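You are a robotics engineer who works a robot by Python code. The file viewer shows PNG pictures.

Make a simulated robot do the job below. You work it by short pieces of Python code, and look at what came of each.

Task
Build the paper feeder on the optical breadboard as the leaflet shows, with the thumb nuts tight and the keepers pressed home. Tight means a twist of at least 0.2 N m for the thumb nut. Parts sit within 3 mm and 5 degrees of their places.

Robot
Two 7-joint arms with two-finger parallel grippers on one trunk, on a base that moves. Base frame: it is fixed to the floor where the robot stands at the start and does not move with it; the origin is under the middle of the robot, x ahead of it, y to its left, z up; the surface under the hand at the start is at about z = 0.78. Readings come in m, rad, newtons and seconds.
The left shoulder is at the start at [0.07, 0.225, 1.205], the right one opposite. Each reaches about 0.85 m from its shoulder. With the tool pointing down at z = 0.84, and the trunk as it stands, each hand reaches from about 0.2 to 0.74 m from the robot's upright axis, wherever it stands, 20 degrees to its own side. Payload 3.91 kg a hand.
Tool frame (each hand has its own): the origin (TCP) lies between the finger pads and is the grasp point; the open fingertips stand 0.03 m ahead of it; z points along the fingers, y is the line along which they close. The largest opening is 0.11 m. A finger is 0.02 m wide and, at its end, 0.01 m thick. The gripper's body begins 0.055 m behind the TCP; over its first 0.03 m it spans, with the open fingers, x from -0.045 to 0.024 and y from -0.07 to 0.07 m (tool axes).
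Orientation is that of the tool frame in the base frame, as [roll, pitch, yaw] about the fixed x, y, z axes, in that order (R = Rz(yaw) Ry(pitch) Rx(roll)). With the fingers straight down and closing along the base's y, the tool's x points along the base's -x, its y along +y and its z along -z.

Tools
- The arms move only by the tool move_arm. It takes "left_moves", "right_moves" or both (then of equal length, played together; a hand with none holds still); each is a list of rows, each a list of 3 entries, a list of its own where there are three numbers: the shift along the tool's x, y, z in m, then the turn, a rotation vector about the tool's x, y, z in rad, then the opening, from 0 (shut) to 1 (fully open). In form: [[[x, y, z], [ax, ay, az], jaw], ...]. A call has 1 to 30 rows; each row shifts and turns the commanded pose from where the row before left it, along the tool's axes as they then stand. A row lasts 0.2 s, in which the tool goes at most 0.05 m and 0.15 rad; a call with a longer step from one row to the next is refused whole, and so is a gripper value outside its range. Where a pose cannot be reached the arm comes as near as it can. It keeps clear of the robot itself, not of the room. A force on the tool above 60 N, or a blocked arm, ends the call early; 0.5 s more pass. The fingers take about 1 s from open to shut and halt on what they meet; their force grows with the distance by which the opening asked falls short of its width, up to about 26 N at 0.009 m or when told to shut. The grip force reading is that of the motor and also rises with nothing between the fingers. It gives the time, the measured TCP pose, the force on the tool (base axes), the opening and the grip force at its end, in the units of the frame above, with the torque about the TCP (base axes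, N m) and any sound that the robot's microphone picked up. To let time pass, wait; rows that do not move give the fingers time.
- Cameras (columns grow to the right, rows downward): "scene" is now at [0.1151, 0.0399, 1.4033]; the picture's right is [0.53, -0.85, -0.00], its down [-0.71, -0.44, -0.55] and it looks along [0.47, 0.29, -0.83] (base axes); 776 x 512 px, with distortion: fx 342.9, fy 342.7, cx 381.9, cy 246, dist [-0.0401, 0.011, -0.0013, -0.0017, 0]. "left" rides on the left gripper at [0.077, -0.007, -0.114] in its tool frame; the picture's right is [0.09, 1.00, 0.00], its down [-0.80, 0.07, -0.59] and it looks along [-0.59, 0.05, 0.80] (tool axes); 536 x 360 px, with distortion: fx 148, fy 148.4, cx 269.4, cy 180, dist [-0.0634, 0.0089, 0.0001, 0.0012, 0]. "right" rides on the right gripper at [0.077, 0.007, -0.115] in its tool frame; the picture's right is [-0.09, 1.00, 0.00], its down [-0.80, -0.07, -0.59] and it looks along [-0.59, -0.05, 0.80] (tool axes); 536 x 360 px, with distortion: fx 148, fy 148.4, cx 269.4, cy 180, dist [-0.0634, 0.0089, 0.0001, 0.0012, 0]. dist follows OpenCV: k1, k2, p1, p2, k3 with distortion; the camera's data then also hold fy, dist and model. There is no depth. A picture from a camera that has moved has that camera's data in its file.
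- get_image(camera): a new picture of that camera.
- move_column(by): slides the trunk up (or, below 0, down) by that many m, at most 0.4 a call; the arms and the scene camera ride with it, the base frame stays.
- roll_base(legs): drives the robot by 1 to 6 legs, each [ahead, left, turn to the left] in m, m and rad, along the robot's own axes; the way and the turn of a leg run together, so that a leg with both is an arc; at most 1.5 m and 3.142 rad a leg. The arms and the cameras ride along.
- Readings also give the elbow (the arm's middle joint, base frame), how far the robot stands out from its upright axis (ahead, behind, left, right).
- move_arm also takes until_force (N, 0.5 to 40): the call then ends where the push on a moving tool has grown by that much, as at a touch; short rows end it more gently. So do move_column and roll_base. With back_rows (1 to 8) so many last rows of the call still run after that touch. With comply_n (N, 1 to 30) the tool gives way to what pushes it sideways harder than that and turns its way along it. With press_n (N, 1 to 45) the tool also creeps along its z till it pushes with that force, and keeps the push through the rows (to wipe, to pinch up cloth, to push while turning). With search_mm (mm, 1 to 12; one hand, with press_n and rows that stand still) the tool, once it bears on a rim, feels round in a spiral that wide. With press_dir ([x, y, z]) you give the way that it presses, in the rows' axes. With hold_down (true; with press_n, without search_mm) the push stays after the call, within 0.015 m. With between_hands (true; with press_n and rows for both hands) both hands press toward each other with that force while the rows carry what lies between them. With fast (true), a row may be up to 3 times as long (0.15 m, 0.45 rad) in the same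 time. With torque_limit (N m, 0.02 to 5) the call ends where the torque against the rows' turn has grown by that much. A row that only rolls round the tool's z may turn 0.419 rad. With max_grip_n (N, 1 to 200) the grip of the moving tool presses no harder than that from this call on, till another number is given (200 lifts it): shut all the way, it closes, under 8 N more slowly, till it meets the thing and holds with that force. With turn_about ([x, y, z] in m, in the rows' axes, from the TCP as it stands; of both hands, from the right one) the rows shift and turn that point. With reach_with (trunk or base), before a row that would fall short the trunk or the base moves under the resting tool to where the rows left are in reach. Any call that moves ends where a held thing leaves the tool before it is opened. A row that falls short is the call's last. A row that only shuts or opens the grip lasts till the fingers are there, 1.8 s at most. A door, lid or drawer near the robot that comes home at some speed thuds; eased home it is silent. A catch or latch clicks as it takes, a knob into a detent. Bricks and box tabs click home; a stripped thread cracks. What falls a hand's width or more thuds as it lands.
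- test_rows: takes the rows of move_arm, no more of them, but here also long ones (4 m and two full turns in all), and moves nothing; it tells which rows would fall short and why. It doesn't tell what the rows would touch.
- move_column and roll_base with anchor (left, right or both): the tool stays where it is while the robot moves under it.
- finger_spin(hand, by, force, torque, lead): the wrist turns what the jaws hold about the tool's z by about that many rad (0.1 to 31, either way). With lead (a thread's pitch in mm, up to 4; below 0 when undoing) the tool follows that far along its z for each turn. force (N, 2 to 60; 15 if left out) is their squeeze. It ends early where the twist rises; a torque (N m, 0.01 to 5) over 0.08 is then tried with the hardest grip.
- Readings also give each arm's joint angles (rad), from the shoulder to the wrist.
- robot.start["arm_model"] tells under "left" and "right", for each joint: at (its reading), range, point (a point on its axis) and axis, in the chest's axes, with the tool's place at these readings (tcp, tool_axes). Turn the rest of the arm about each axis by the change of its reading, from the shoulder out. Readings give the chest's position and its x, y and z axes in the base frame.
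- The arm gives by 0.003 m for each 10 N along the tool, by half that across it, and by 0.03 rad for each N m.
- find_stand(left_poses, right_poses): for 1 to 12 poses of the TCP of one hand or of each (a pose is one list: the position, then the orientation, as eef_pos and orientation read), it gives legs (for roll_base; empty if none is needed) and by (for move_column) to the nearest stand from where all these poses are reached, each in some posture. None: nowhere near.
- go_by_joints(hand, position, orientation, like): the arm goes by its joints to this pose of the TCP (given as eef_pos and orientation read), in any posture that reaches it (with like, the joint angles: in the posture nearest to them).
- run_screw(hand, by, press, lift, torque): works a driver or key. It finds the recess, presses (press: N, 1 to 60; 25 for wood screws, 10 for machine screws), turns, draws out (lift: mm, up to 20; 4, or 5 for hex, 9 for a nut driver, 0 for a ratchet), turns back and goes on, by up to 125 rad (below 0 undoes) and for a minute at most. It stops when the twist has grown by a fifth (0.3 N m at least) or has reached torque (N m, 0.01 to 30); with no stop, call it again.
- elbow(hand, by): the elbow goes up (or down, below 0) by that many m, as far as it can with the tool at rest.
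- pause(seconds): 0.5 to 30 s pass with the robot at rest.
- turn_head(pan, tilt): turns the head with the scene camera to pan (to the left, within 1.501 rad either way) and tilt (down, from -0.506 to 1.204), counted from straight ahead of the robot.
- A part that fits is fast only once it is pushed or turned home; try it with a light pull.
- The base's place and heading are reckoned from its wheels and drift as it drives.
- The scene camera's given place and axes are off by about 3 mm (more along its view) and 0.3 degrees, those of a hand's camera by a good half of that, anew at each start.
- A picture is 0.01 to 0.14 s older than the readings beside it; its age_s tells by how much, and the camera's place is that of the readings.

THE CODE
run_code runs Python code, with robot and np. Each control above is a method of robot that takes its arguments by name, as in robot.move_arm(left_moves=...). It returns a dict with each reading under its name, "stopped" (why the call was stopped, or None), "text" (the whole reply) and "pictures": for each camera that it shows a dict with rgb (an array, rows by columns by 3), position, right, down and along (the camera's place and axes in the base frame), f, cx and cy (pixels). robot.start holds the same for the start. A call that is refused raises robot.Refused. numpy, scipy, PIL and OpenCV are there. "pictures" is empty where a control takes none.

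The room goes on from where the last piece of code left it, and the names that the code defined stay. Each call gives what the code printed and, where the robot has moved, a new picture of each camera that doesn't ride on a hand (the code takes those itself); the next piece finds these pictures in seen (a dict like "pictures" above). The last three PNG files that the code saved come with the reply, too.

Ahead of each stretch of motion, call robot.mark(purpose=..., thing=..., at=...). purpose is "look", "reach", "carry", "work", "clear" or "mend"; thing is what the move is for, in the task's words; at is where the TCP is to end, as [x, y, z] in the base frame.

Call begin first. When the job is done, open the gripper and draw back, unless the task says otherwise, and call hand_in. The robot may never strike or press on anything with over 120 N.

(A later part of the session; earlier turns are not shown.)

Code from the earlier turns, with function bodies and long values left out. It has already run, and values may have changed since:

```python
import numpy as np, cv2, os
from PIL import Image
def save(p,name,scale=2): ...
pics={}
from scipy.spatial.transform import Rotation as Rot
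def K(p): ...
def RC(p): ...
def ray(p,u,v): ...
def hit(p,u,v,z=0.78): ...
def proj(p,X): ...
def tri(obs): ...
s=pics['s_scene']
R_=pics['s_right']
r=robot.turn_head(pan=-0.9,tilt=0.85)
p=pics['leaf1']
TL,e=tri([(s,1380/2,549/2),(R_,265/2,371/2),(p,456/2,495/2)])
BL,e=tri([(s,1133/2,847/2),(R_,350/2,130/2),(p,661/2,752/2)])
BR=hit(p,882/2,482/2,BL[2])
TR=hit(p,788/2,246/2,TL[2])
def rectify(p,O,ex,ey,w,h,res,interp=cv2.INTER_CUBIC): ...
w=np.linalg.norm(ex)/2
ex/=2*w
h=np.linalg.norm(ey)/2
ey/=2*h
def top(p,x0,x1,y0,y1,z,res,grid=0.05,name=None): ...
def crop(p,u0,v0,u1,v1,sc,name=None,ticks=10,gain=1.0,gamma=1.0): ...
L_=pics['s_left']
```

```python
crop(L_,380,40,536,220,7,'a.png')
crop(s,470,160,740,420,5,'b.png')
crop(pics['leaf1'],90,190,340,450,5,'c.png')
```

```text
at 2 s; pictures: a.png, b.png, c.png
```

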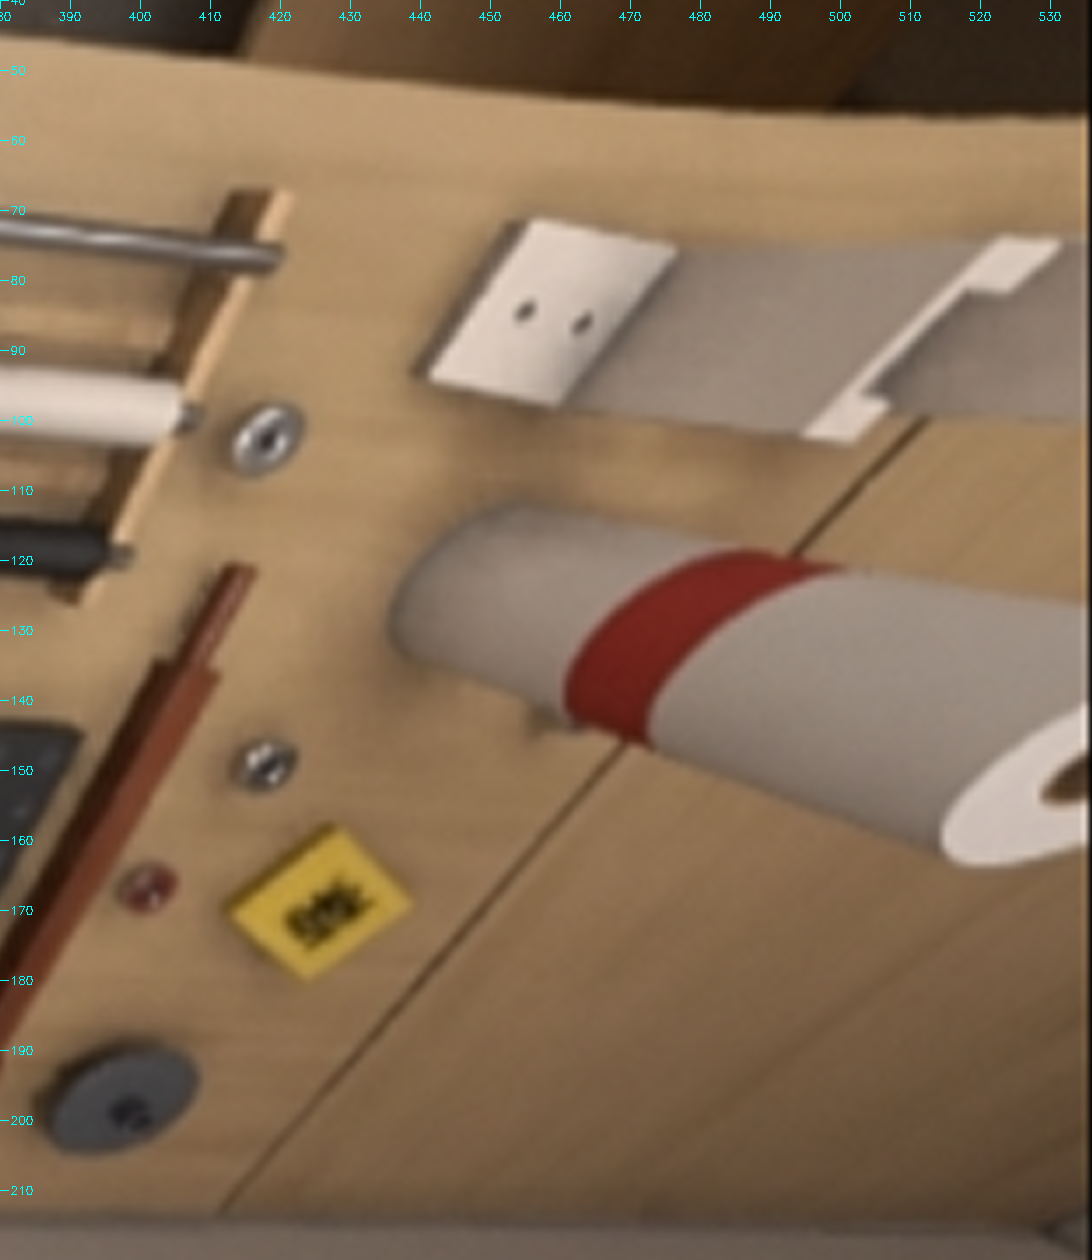

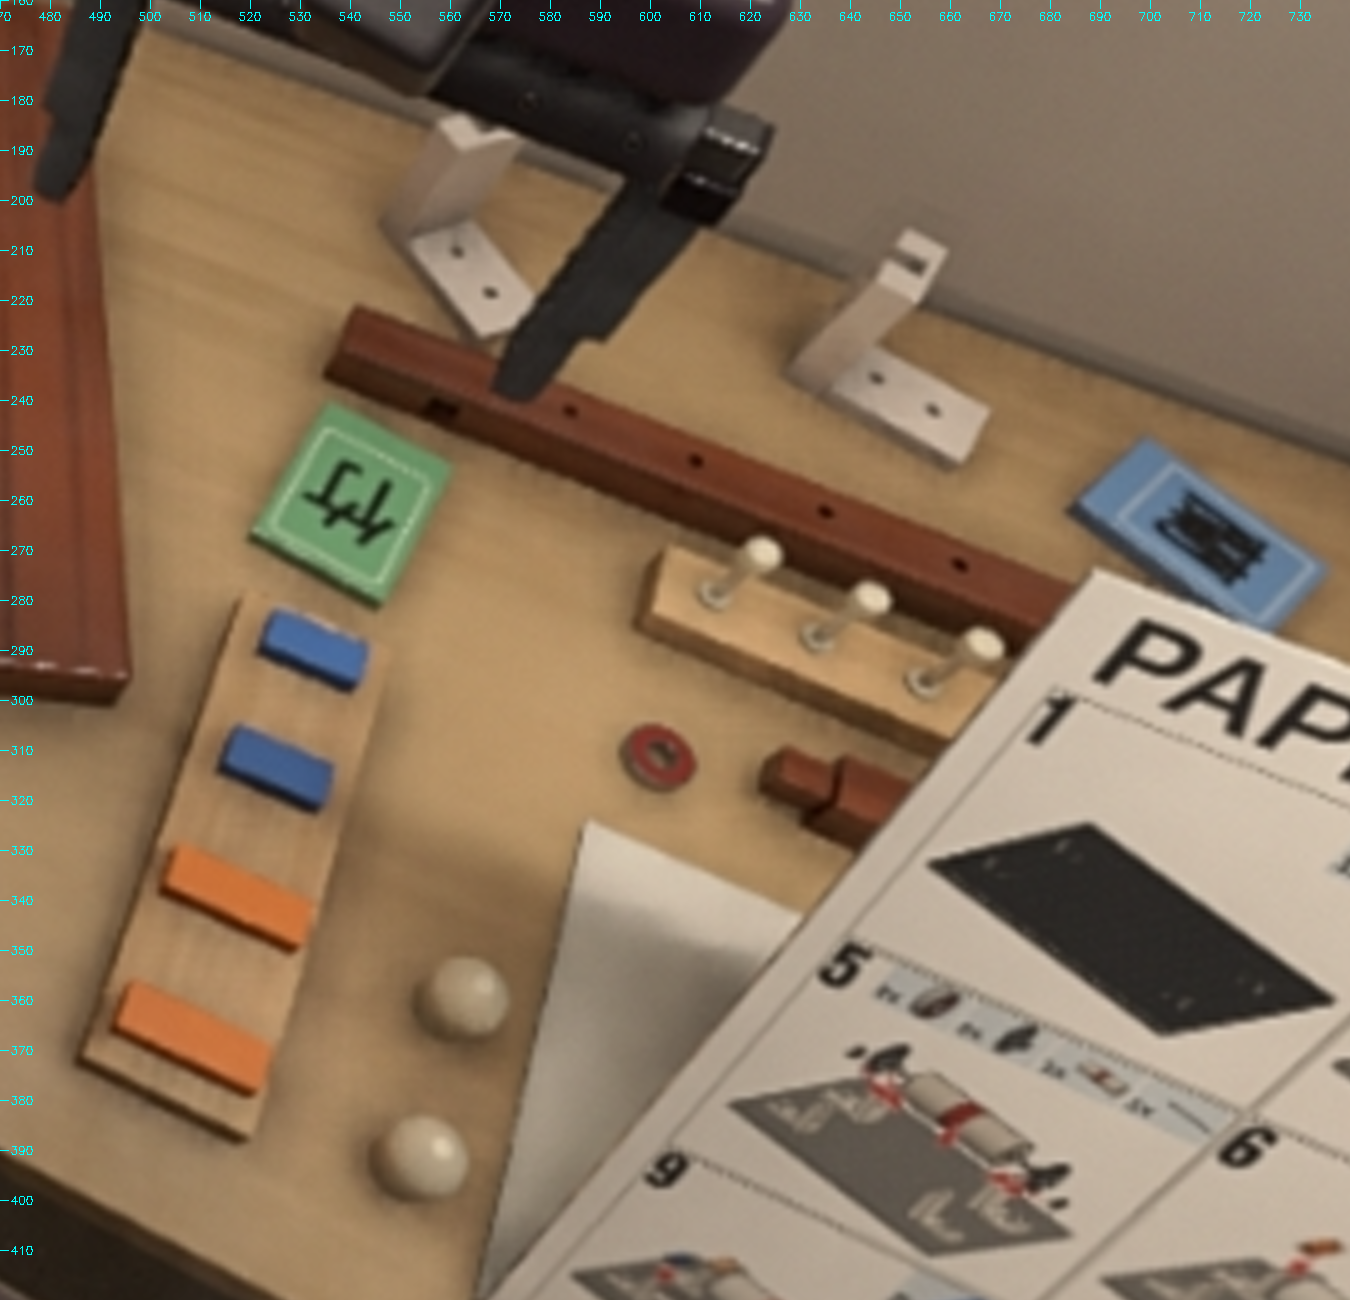

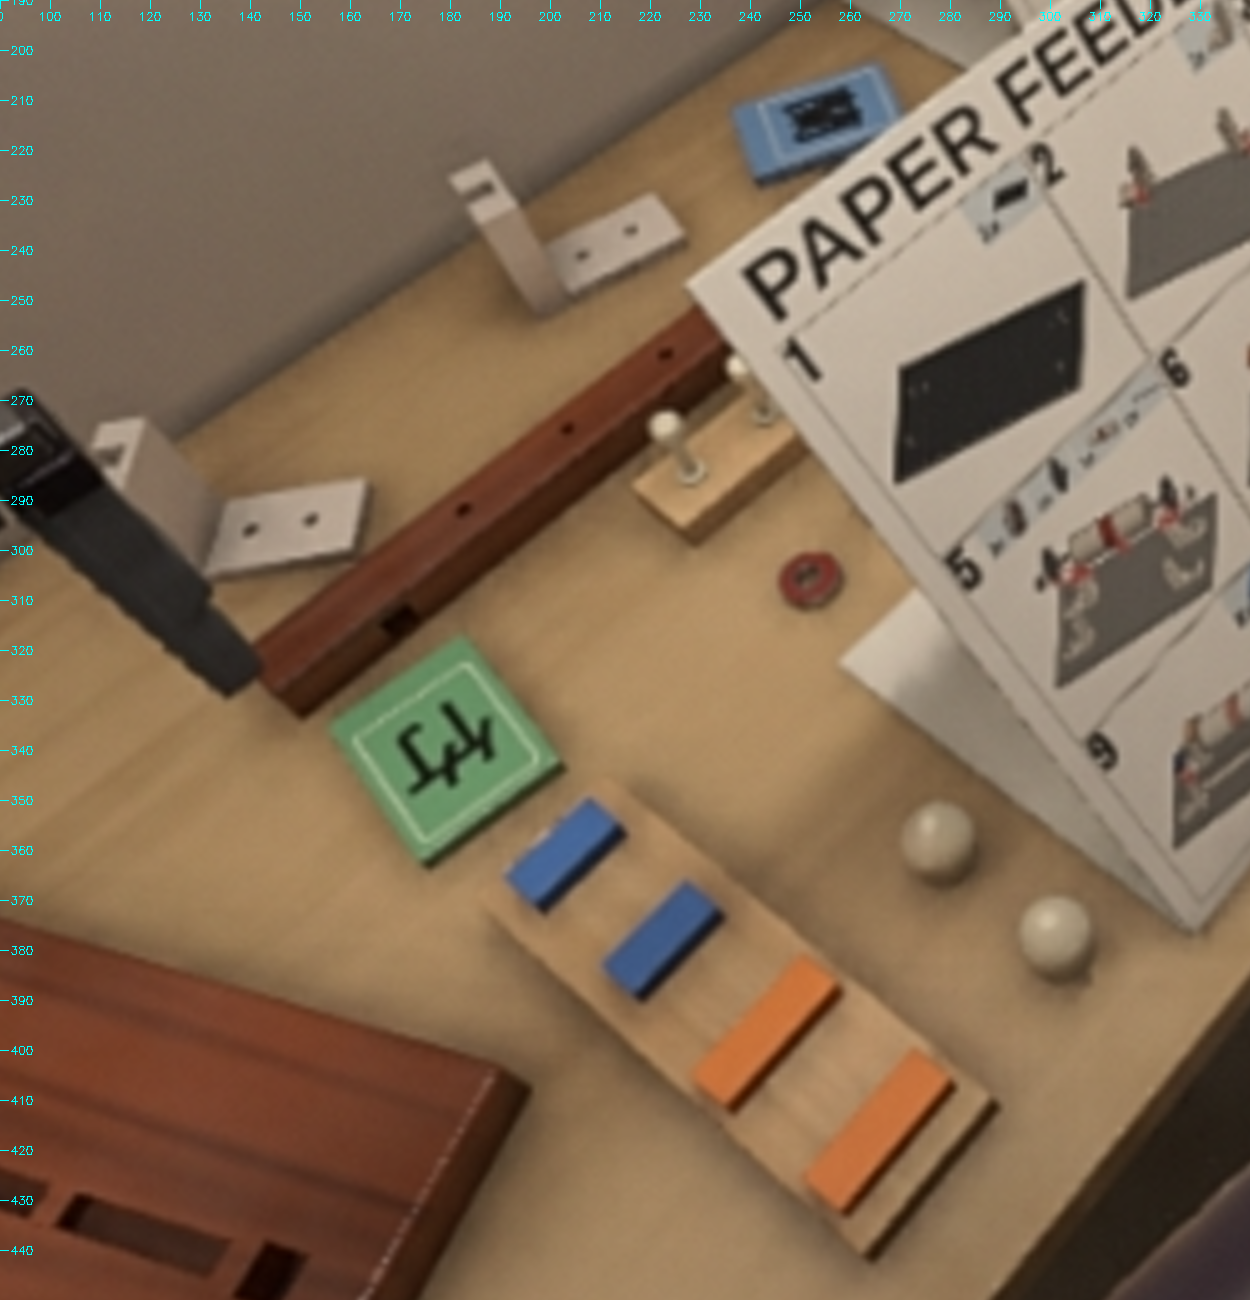

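```python
def c7(x,y): return (380+x/7,40+y/7)
def c6(x,y): return (55+x/6,70+y/6)
def T2(name,a,b):
    X,e=tri([(s,*c6(*a)),(L_,*c7(*b))]);print(name,X,e)
T2('hole outer',(496,658),(526,311))
T2('hole inner',(459,636),(583,323))
T2('foot corner near',(480,712),(533,220))
T2('foot corner far',(578,642),(428,378))
T2('top near foot side',(268,527),(1005,238))
T2('top far foot side',(383,454),(803,434))
T2('top near back',(245,505),(1060,241))
T2('nut1',(709,644),(268,441))
T2('nut2',(795,397),(268,765))
T2('bearing',(934,328),(150,888))
T2('roll top',(326,120),(1085,775))
T2('flange hub',(1027,105),(135,1117))
T2('board corner',(941,478),(80,738))
T2('shaft end',(657,750),(280,256))
AM=robot.start['arm_model']
def fk_chest(arm,q,full=False):
    m=AM[arm];R=np.eye(3);t=np.zeros(3);pts=[];axs=[]
    for i in range(7):
        P=np.array(m['point'][i]);a=np.array(m['axis'][i]);a=a/np.linalg.norm(a)
        pts.append(R@P+t);axs.append(R@a)
        Ri=Rot.from_rotvec(a*(q[i]-m['at'][i])).as_matrix()
        t=t+R@(P-Ri@P);R=R@Ri
    pos=R@np.array(m['tcp'])+t;Rt=R@np.array(m['tool_axes']).T
    return (pos,Rt,np.array(pts),np.array(axs)) if full else (pos,Rt)
for arm in ['left','right']:
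    pos,Rt,pts,axs=fk_chest(arm,np.zeros(7),True);print(arm,pos,'\n',Rt,'\n',pts,'\n',axs)
```

```text
hole outer [0.3062 0.8621 0.7963] [array([1.4, 0.7]), array([ 2. , -0.4])]
hole inner [0.3067 0.8895 0.794 ] [array([1.5, 0.7]), array([ 2.1, -0.3])]
foot corner near [0.2827 0.8388 0.7992] [array([1.2, 0.6]), array([ 1.8, -0.4])]
foot corner far [0.3302 0.8409 0.7964] [array([1.3, 0.5]), array([ 1.6, -0.3])]
top near foot side [0.283 0.914 0.86 ] [array([1.4, 1. ]), array([ 3.5, -0.4])]
top far foot side [0.332  0.9069 0.8632] [array([1.4, 1. ]), array([ 2.7, -0.1])]
top near back [0.2837 0.9217 0.8661] [array([1.7, 1.3]), array([ 4.7, -0.6])]
nut1 [0.3577 0.7909 0.7982] [array([1.2, 0.4]), array([ 1.3, -0.3])]
nut2 [0.4743 0.8643 0.8116] [array([1.3, 0.4]), array([ 1.4, -0.2])]
bearing [0.531  0.8308 0.8252] [array([0.9, 0.1]), array([ 0.8, -0.2])]
roll top [0.4093 0.975  0.9416] [array([1.3, 1.8]), array([3.7, 1. ])]
flange hub [0.5873 0.7867 0.9165] [array([-0.1,  0. ]), array([-0.,  0.])]
board corner [0.4733 0.7728 0.8086] [array([1.1, 0.1]), array([ 1. , -0.4])]
shaft end [0.3044 0.7483 0.809 ] [array([1.3, 0.4]), array([ 1.6, -0.6])]
left [ 0.0689  0.2242 -0.8492] 
 [[-1.      0.      0.0035]
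 [ 0.0001  1.      0.002 ]
 [-0.0035  0.002  -1.    ]] 
 [[ 0.0658  0.1526  0.0007]
 [ 0.0658  0.2226  0.0009]
 [ 0.0661  0.2228 -0.0891]
 [ 0.0868  0.2232 -0.2991]
 [ 0.0678  0.2237 -0.5842]
 [ 0.0682  0.2239 -0.6592]
 [ 0.0684  0.2239 -0.7142]] 
 [[ 0.     -1.     -0.002 ]
 [ 1.     -0.      0.0036]
 [-0.0037 -0.002   1.    ]
 [ 0.     -1.     -0.002 ]
 [ 1.     -0.      0.0036]
 [-0.0001 -1.     -0.002 ]
 [-0.0035 -0.002   1.    ]]
right [ 0.0689 -0.2256 -0.85  ] 
 [[-1.      0.0002  0.0034]
 [ 0.0001  1.      0.0021]
 [-0.0034  0.0021 -1.    ]] 
 [[ 0.0658 -0.1574  0.0001]
 [ 0.0658 -0.2274 -0.0001]
 [ 0.0662 -0.2272 -0.0901]
 [ 0.0869 -0.2269 -0.3   ]
 [ 0.0679 -0.2262 -0.585 ]
 [ 0.0681 -0.2261 -0.66  ]
 [ 0.0683 -0.2259 -0.715 ]] 
 [[ 0.     -1.     -0.002 ]
 [-1.      0.     -0.0035]
 [ 0.0035  0.002  -1.    ]
 [-0.0001 -1.     -0.002 ]
 [-1.      0.0001 -0.0035]
 [-0.0001 -1.     -0.0021]
 [ 0.0034  0.0021 -1.    ]]
at 2 s; pictures: none, as the robot has not moved
```

```python
print('leg foot',hit(s,220,293,0.0), 'right leg', hit(pics['leaf1'],439,319,0.0))
crop(L_,100,0,536,70,3.4,'a.png',ticks=20,gamma=0.6)
crop(s,80,180,300,340,5,'b.png',gamma=0.5)
for z in (0.2,0.3,0.4):
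    print(z,[hit(L_,u,v,z) for u,v in [(160,32),(225,33),(245,10),(137,0)]])
print([hit(L_,u,v,0.78) for u,v in [(150,33),(300,39),(450,53)]])
```

```text
leg foot [0.3007 1.0155 0.    ] right leg [ 0.3805 -0.8443  0.    ]
0.2 [array([ 0.195 , -0.1776,  0.2   ]), array([0.1816, 0.1585, 0.2   ]), array([0.0891, 0.2586, 0.2   ]), array([ 0.086 , -0.2543,  0.2   ])]
0.3 [array([ 0.2098, -0.1199,  0.3   ]), array([0.1978, 0.1827, 0.3   ]), array([0.1144, 0.2728, 0.3   ]), array([ 0.1117, -0.1889,  0.3   ])]
0.4 [array([ 0.2246, -0.0621,  0.4   ]), array([0.2139, 0.207 , 0.4   ]), array([0.1398, 0.287 , 0.4   ]), array([ 0.1374, -0.1235,  0.4   ])]
[array([0.2835, 0.1344, 0.78  ]), array([0.2718, 0.46  , 0.78  ]), array([0.2514, 0.8118, 0.78  ])]
at 2 s; pictures: a.png, b.png
```

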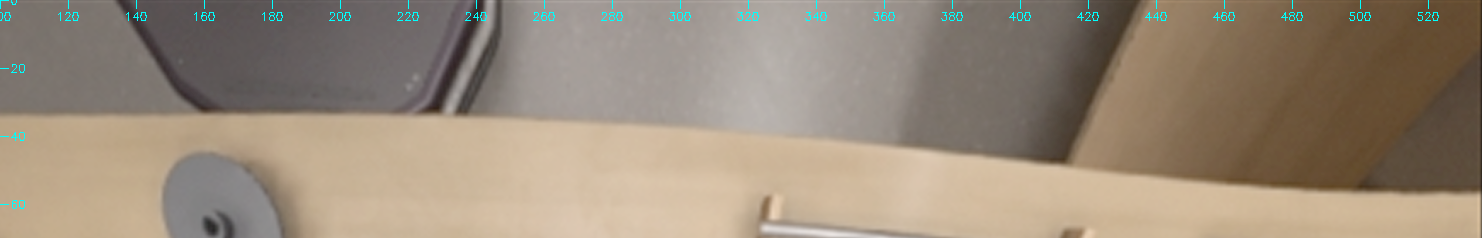

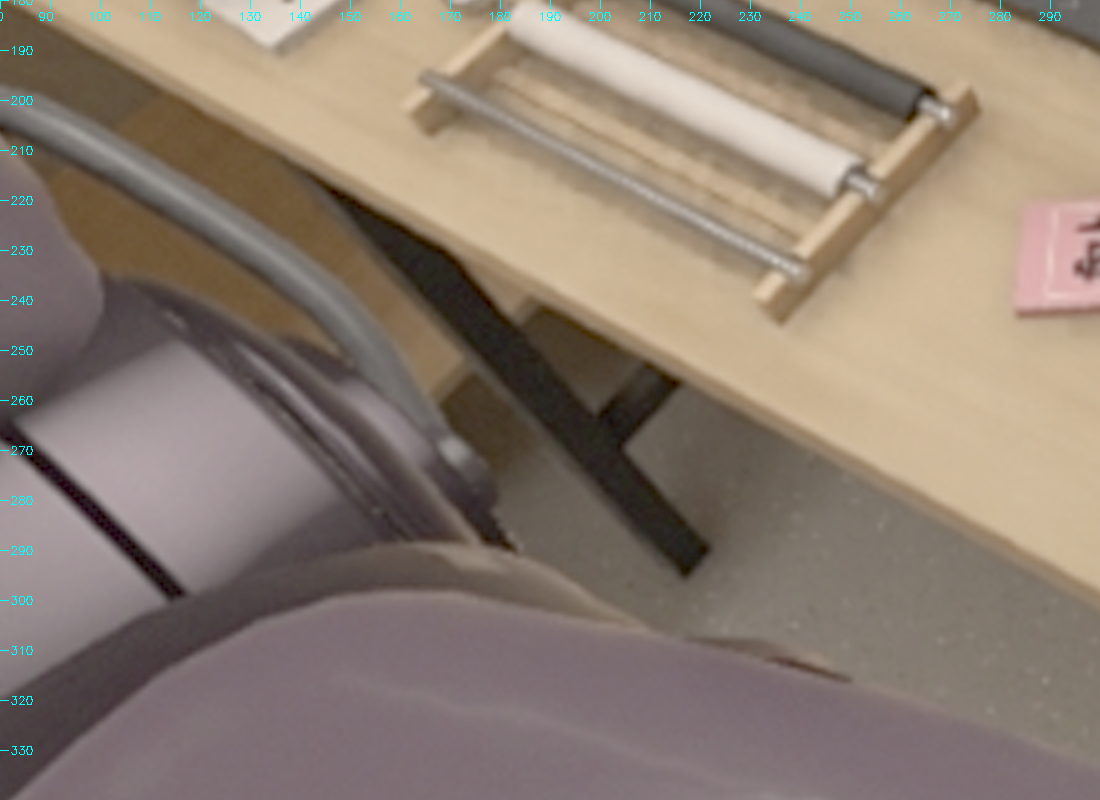

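```python
robot.mark(purpose='reach',thing='roll bracket',at=[0.48,0.88,1.089])
r=robot.turn_head(pan=0.55,tilt=1.0)
r=robot.roll_base(legs=[[0.06,0.47,0.0]])
print(r['text'])
ST={}
def snap(tag,cams=('scene','left','right')):
    for c in cams:
        rr=robot.get_image(camera=c);p=rr['pictures'][c];p['cam']=c;p['read']={k:v for k,v in rr.items() if k not in('pictures','text')}
        if not p['read'].get('left_eef_pos') is not None: p['read']={k:v for k,v in r.items() if k not in('pictures','text')}
        pics[tag+'_'+c]=p
    return [pics[tag+'_'+c] for c in cams]
a,b,c=snap('A')
print(robot.get_image(camera='left').keys())
save(a,'a.png');save(b,'b.png');save(c,'c.png')
```

```text
clock: 7.3
left_eef_pos: [0.4814, 0.8689, 1.0903]
left_orientation: [3.142, -0.002, 3.134]
left_wrist_force: [0.2, 0.3, -0.9]
left_moment: [0.01, 0.0, -0.01]
left_grip_width: 0.1101
left_gripper_force: 0.1
left_joint angles: [-0.255, 2.152, 0.349, 1.843, -1.445, 0.548, 2.056]
left_elbow: [0.1915, 0.9357, 1.3655]
right_eef_pos: [0.5003, 0.488, 1.0877]
right_orientation: [3.141, -0.002, 3.132]
right_wrist_force: [-0.6, -0.6, 0.3]
right_moment: [0.01, 0.01, 0.01]
right_grip_width: 0.1099
right_gripper_force: 0.1
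right_joint angles: [2.503, 0.021, -2.189, 1.705, -0.848, 0.848, -3.005]
right_elbow: [0.3139, 0.2469, 1.4382]
trunk travel left (down, up): [-0.7, 0.24]
robot x, y, heading: [0.0581, 0.4655, -0.009]
stands out: [0.489, 0.265, 0.552, 0.291]
chest position: [0.0616, 0.4668, 1.2047]
chest axes: [[1.0, -0.009, -0.0033], [0.009, 1.0, -0.0009], [0.0033, 0.0008, 1.0]]
head pan, tilt: [0.55, 0.998]
dict_keys(['stopped', 'text', 'taken', 'pictures'])
at 7 s; pictures: scene, a.png, b.png, c.png
```

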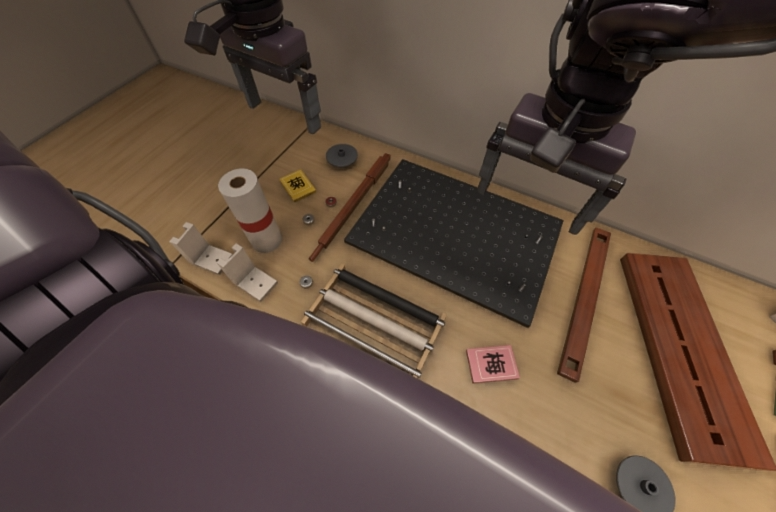

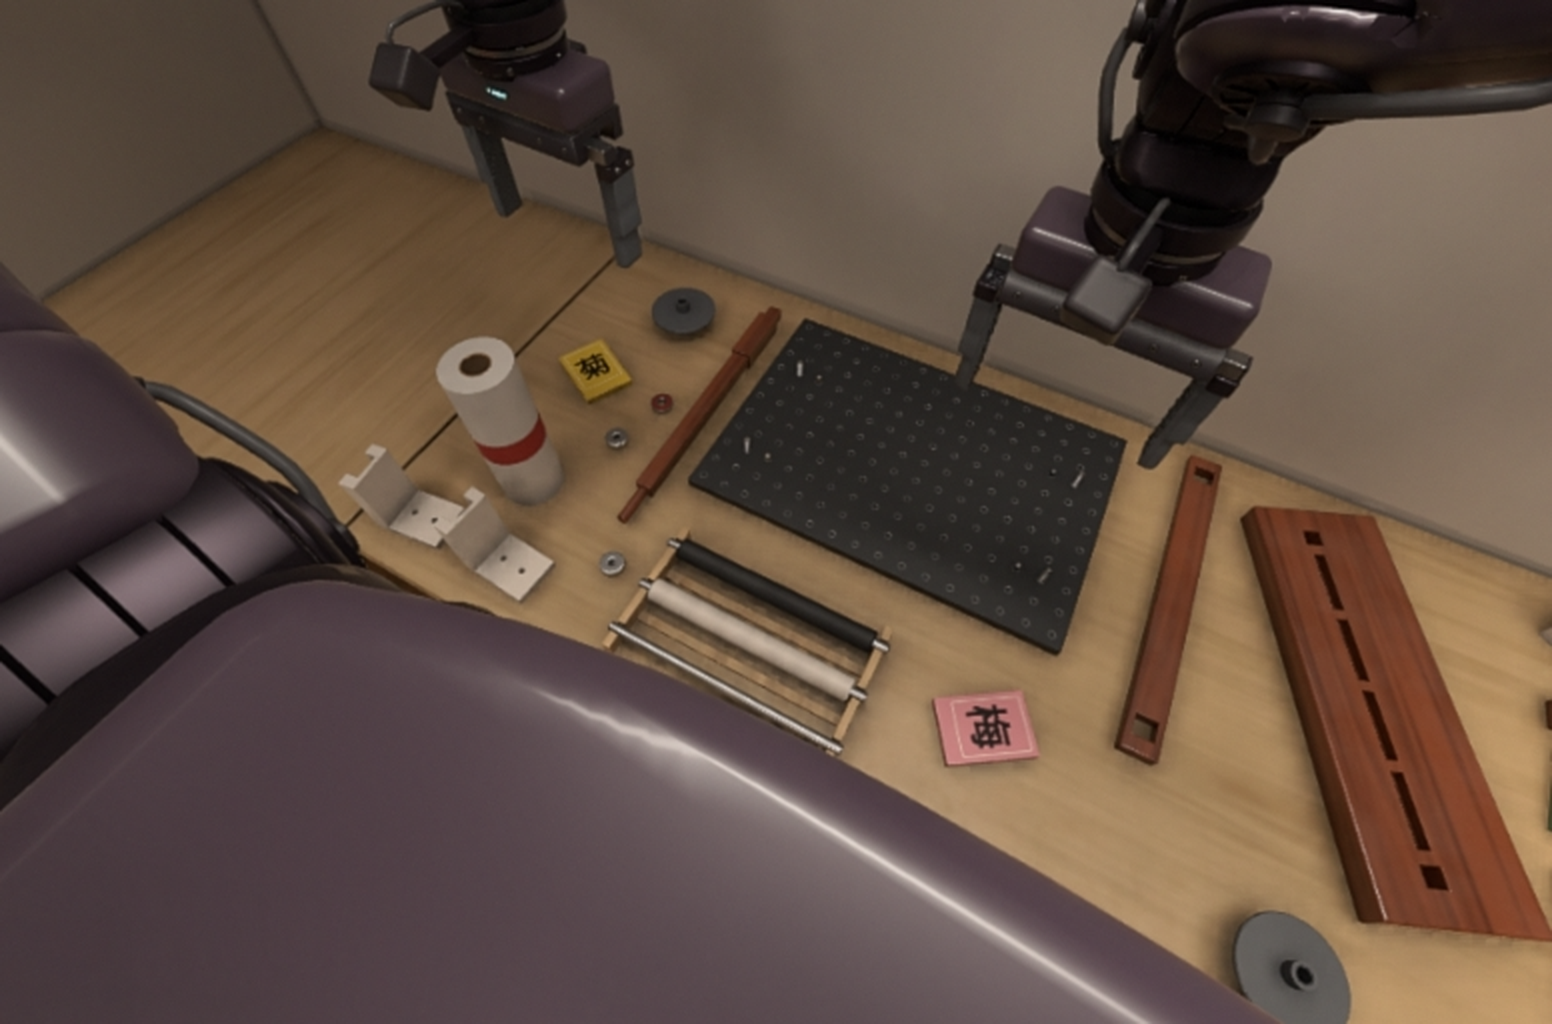

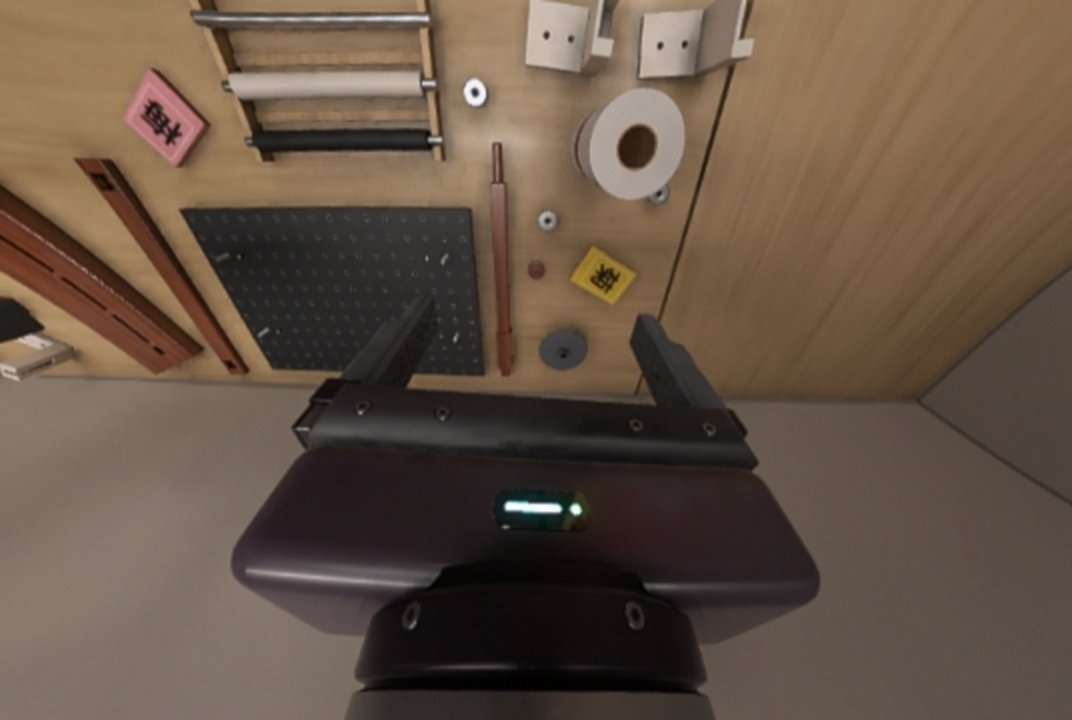

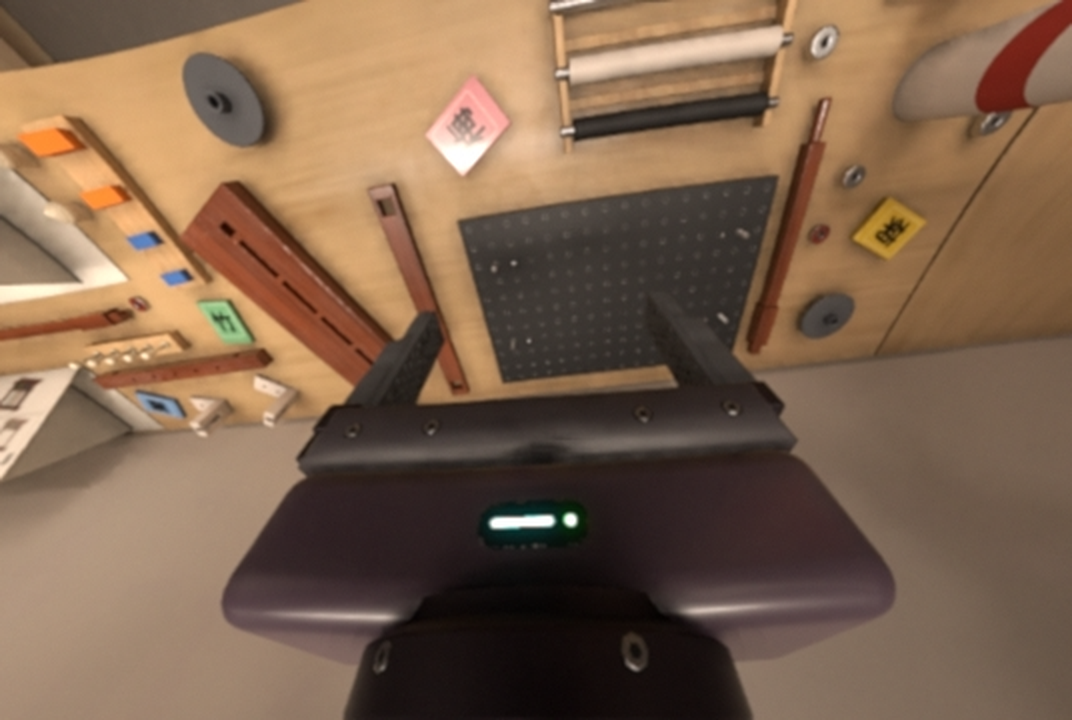

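```python
As,Al,Ar=pics['A_scene'],pics['A_left'],pics['A_right']
crop(As,335,150,575,335,6,'a.png',gamma=0.6)
crop(Al,80,90,260,200,8,'b.png',gamma=0.7)
crop(Ar,220,80,400,200,8,'c.png',gamma=0.7)
```

```text
at 7 s; pictures: a.png, b.png, c.png
```

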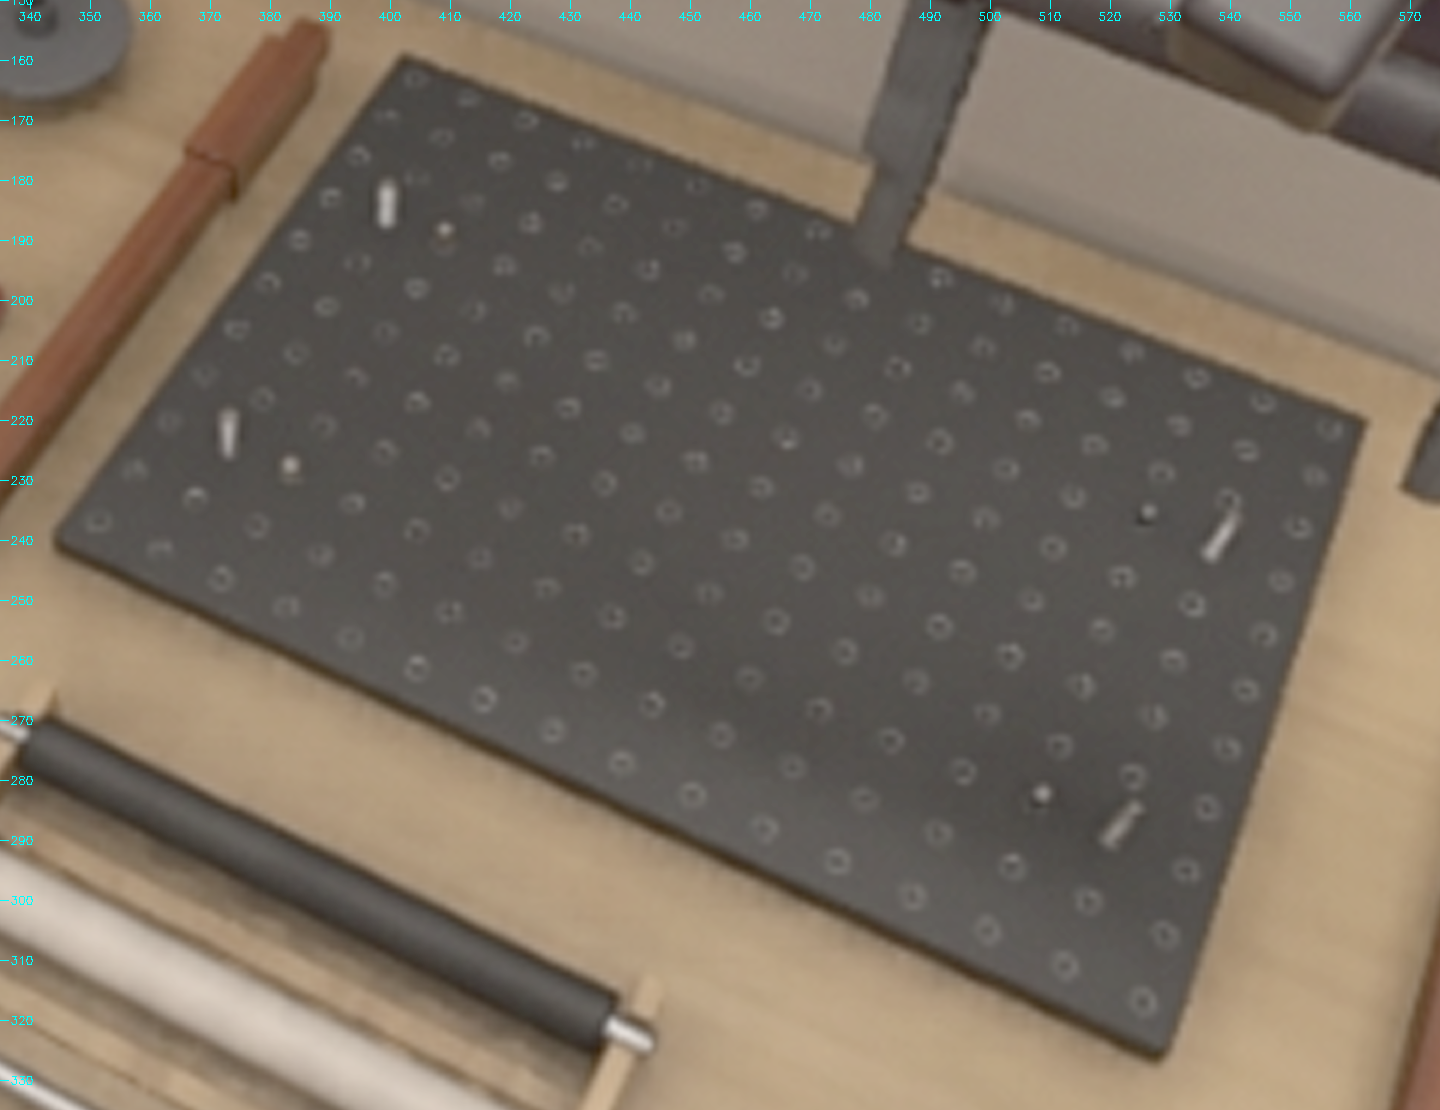

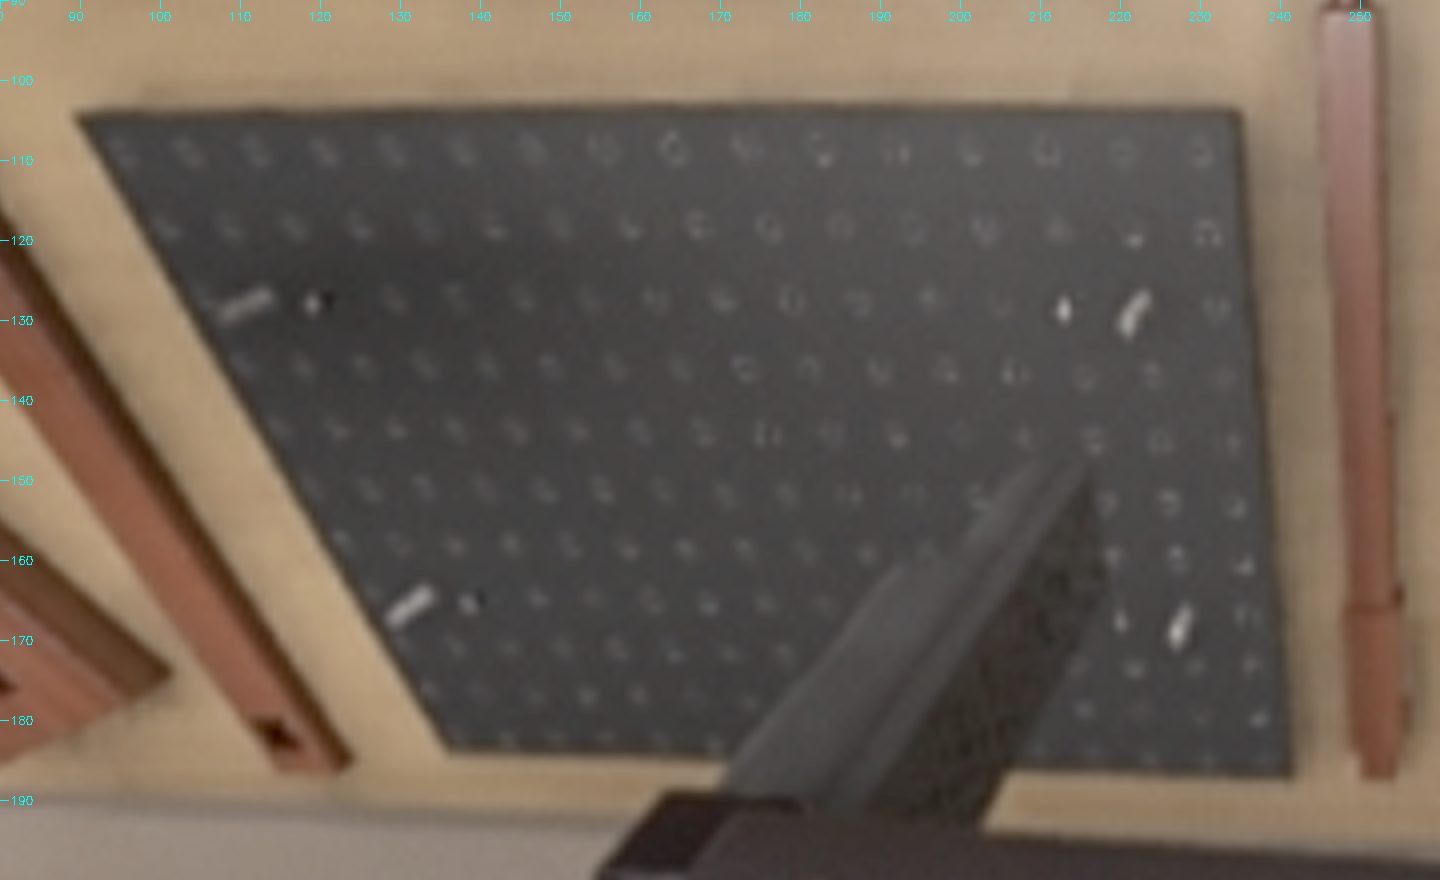

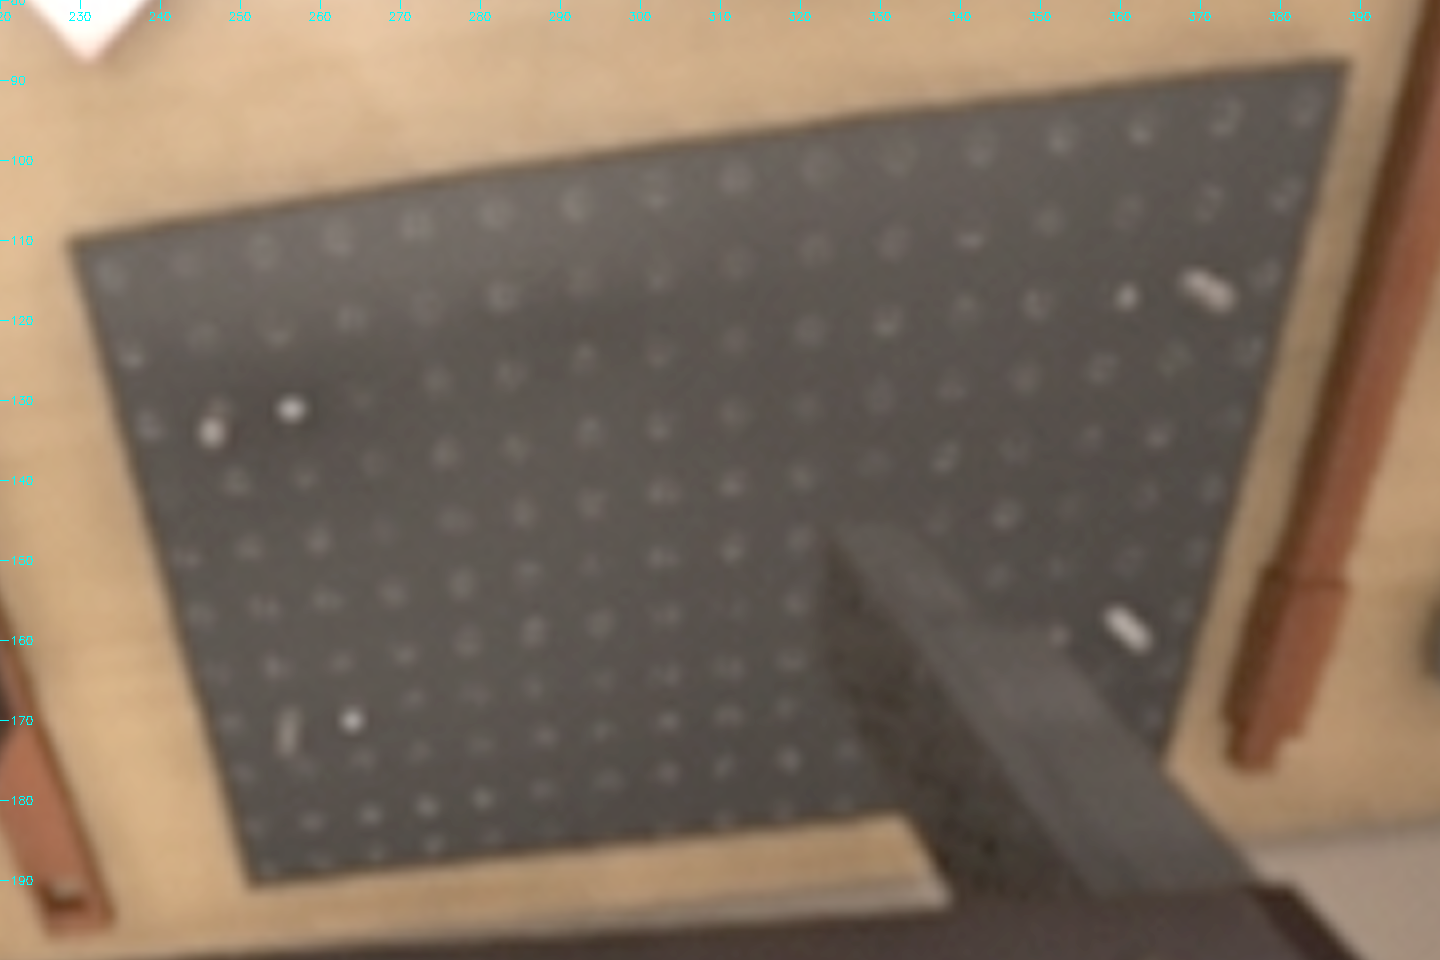

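```python
from scipy.optimize import least_squares
from scipy import ndimage as ndi
a2=robot.get_image(camera='left')['pictures']['left']
print('diff',np.abs(a2['rgb'].astype(int)-Al['rgb']).mean(), a2['position']-Al['position'])
def projc(p,c):
    x=c[...,0]/c[...,2];y=c[...,1]/c[...,2];k1,k2,p1,p2,k3=p['dist'];r2=x*x+y*y
    f=1+k1*r2+k2*r2*r2
    return np.stack([(x*f+2*p1*x*y+p2*(r2+2*x*x))*p['f']+p['cx'],(y*f+p1*(r2+2*y*y)+2*p2*x*y)*p['fy']+p['cy']],-1)
def proj(p,X):
    X=np.atleast_2d(np.array(X,float));return projc(p,(X-np.array(p['position']))@RC(p))
def withpose(p,R,t):
    q=dict(p);q['position']=np.array(t);q['right'],q['down'],q['along']=R[:,0],R[:,1],R[:,2];return q
GRID=np.array([[-0.125+0.025*i,-0.1875+0.025*j,0] for i in range(11) for j in range(16) if not(i in(2,7) and j in(1,2,13,14))])
CORN=np.array([[-0.1375,0.2,0],[-0.1375,-0.2,0],[0.1375,-0.2,0],[0.1375,0.2,0]])
def pnp(p,X,uv,R0,t0,loss='soft_l1'):
    def f(x):
        R=R0@Rot.from_rotvec(x[:3]).as_matrix();return (projc(p,(X-t0-x[3:])@R)-uv).ravel()
    o=least_squares(f,np.zeros(6),loss=loss,f_scale=0.3)
    return R0@Rot.from_rotvec(o.x[:3]).as_matrix(),t0+o.x[3:],o.fun.reshape(-1,2)
def sample(img,uv): return ndi.map_coordinates(img,[uv[...,1],uv[...,0]],order=3,mode='nearest',prefilter=True)
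def holes(q,rng=0.003,rad=0.0033):
    # q: picture with pose in the board frame
    g=q['rgb'].astype(np.float32).mean(2);res=0.00025;n=int(0.011/res)
    a=np.arange(-n,n+1)*res;A,B=np.meshgrid(a,a,indexing='ij');out=[]
    for h in GRID:
        c=(h-q['position'])@RC(q)
        if c[2]<0.03 or np.hypot(c[0],c[1])/c[2]>2.0: continue
        uv=proj(q,np.stack([A+h[0],B+h[1],0*A],-1).reshape(-1,3)).reshape(2*n+1,2*n+1,2).astype(np.float32)
        if uv.min()<1 or uv[...,0].max()>g.shape[1]-2 or uv[...,1].max()>g.shape[0]-2: continue
        P=cv2.remap(g,uv[...,0],uv[...,1],cv2.INTER_CUBIC)
        rr=np.hypot(A,B);outer=P[(rr>0.007)&(rr<0.0095)]
        if outer.std()>4 or outer.mean()>110: continue
        pxmm=np.linalg.norm(proj(q,h+[0.001,0,0])-proj(q,h))
        sig=max(0.0005,0.0008/pxmm)
        m=int(0.007/res);tt=np.exp(-0.5*((rr[n-m:n+m+1,n-m:n+m+1]-rad)/sig)**2).astype(np.float32)
        Pn=np.sqrt(np.clip(P-np.median(outer),0,None)+1)
        C=cv2.matchTemplate(Pn,tt,cv2.TM_CCOEFF_NORMED);k=n-m;w=int(rng/res)
        Cc=C[k-w:k+w+1,k-w:k+w+1];i,j=np.unravel_index(Cc.argmax(),Cc.shape)
        if Cc.max()<0.5 or i in(0,2*w) or j in(0,2*w): continue
        di=0.5*(Cc[i-1,j]-Cc[i+1,j])/(Cc[i-1,j]-2*Cc[i,j]+Cc[i+1,j]);dj=0.5*(Cc[i,j-1]-Cc[i,j+1])/(Cc[i,j-1]-2*Cc[i,j]+Cc[i,j+1])
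        out.append(np.r_[h,proj(q,h+[(i-w+di)*res,(j-w+dj)*res,0])[0]])
    return np.array(out)
def fitboard(p,R0,t0,it=3):
    R,t=R0,t0
    for k in range(it):
        H=holes(withpose(p,R,t));R,t,e=pnp(p,H[:,:3],H[:,3:],R,t)
    p['H']=H;return R,t,len(H),np.sqrt((e**2).mean())
B0=np.array([0.625,0.595,0.795])
init={'A_scene':(CORN,np.array([[55,540],[1165,1050],[1365,423],[403,56]])/6+[335,150]),
      'A_left':(CORN,np.array([[1240,114],[77,118],[447,750],[1294,777]])/8+[80,90]),
      'A_right':(np.array([CORN[0],CORN[1],CORN[2],[0.05,0.1375,0.004]]),np.array([[1349,64],[68,241],[249,886],[1057,635]])/8+[220,80])}
for k,(X,uv) in init.items():
    p=pics[k];R,t,e=pnp(p,X,uv,RC(p),p['position']-B0,'linear')
    R,t,n,e=fitboard(p,R,t)
    Rb=RC(p)@R.T;tb=p['position']-Rb@t
    print(k,n,round(e,2),'board pos',tb,'rpy deg',Rot.from_matrix(Rb).as_euler('xyz',degrees=True))
```

```text
diff 2.3029850746268656 [0. 0. 0.]
A_scene 165 0.11 board pos [0.619  0.5853 0.8036] rpy deg [-0.0865  0.0519  2.5284]
A_left 128 0.16 board pos [0.6194 0.5831 0.794 ] rpy deg [-0.0552 -0.0899  2.3877]
A_right 138 0.24 board pos [0.6171 0.5886 0.7997] rpy deg [0.2051 0.4134 2.7165]
at 7 s; pictures: none, as the robot has not moved
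```

```python
def snap(tag,cams=('scene','left','right'),n=6):
    out=[]
    for c in cams:
        ps=[robot.get_image(camera=c)['pictures'][c] for i in range(n)]
        p=dict(ps[-1]);p['rgb']=np.round(np.mean([q['rgb'].astype(np.float32) for q in ps],0)).astype(np.uint8)
        p['cam']=c;p['read']={k:v for k,v in r.items() if k not in('pictures','text')}
        pics[tag+'_'+c]=p;out.append(p)
    return out
As,Al,Ar=snap('A')
print(r['clock'])
BP={}
for k,(X,uv) in init.items():
    p=pics[k];R,t,e=pnp(p,X,uv,RC(p),p['position']-B0,'linear')
    R,t,n,e=fitboard(p,R,t);BP[k]=withpose(p,R,t)
    Rb=RC(p)@R.T;tb=p['position']-Rb@t
    print(k,n,round(e,2),'board pos',tb,'rpy deg',Rot.from_matrix(Rb).as_euler('xyz',degrees=True))
crop(As,160,155,330,310,8,'a.png')
crop(Al,225,0,395,130,8,'b.png')
```

```text
7.3
A_scene 165 0.11 board pos [0.619  0.5853 0.8036] rpy deg [-0.0918  0.0533  2.5284]
A_left 128 0.16 board pos [0.6194 0.583  0.7939] rpy deg [-0.102  -0.0556  2.3762]
A_right 138 0.23 board pos [0.6171 0.5886 0.7998] rpy deg [0.1756 0.3406 2.7264]
at 7 s; pictures: a.png, b.png
```

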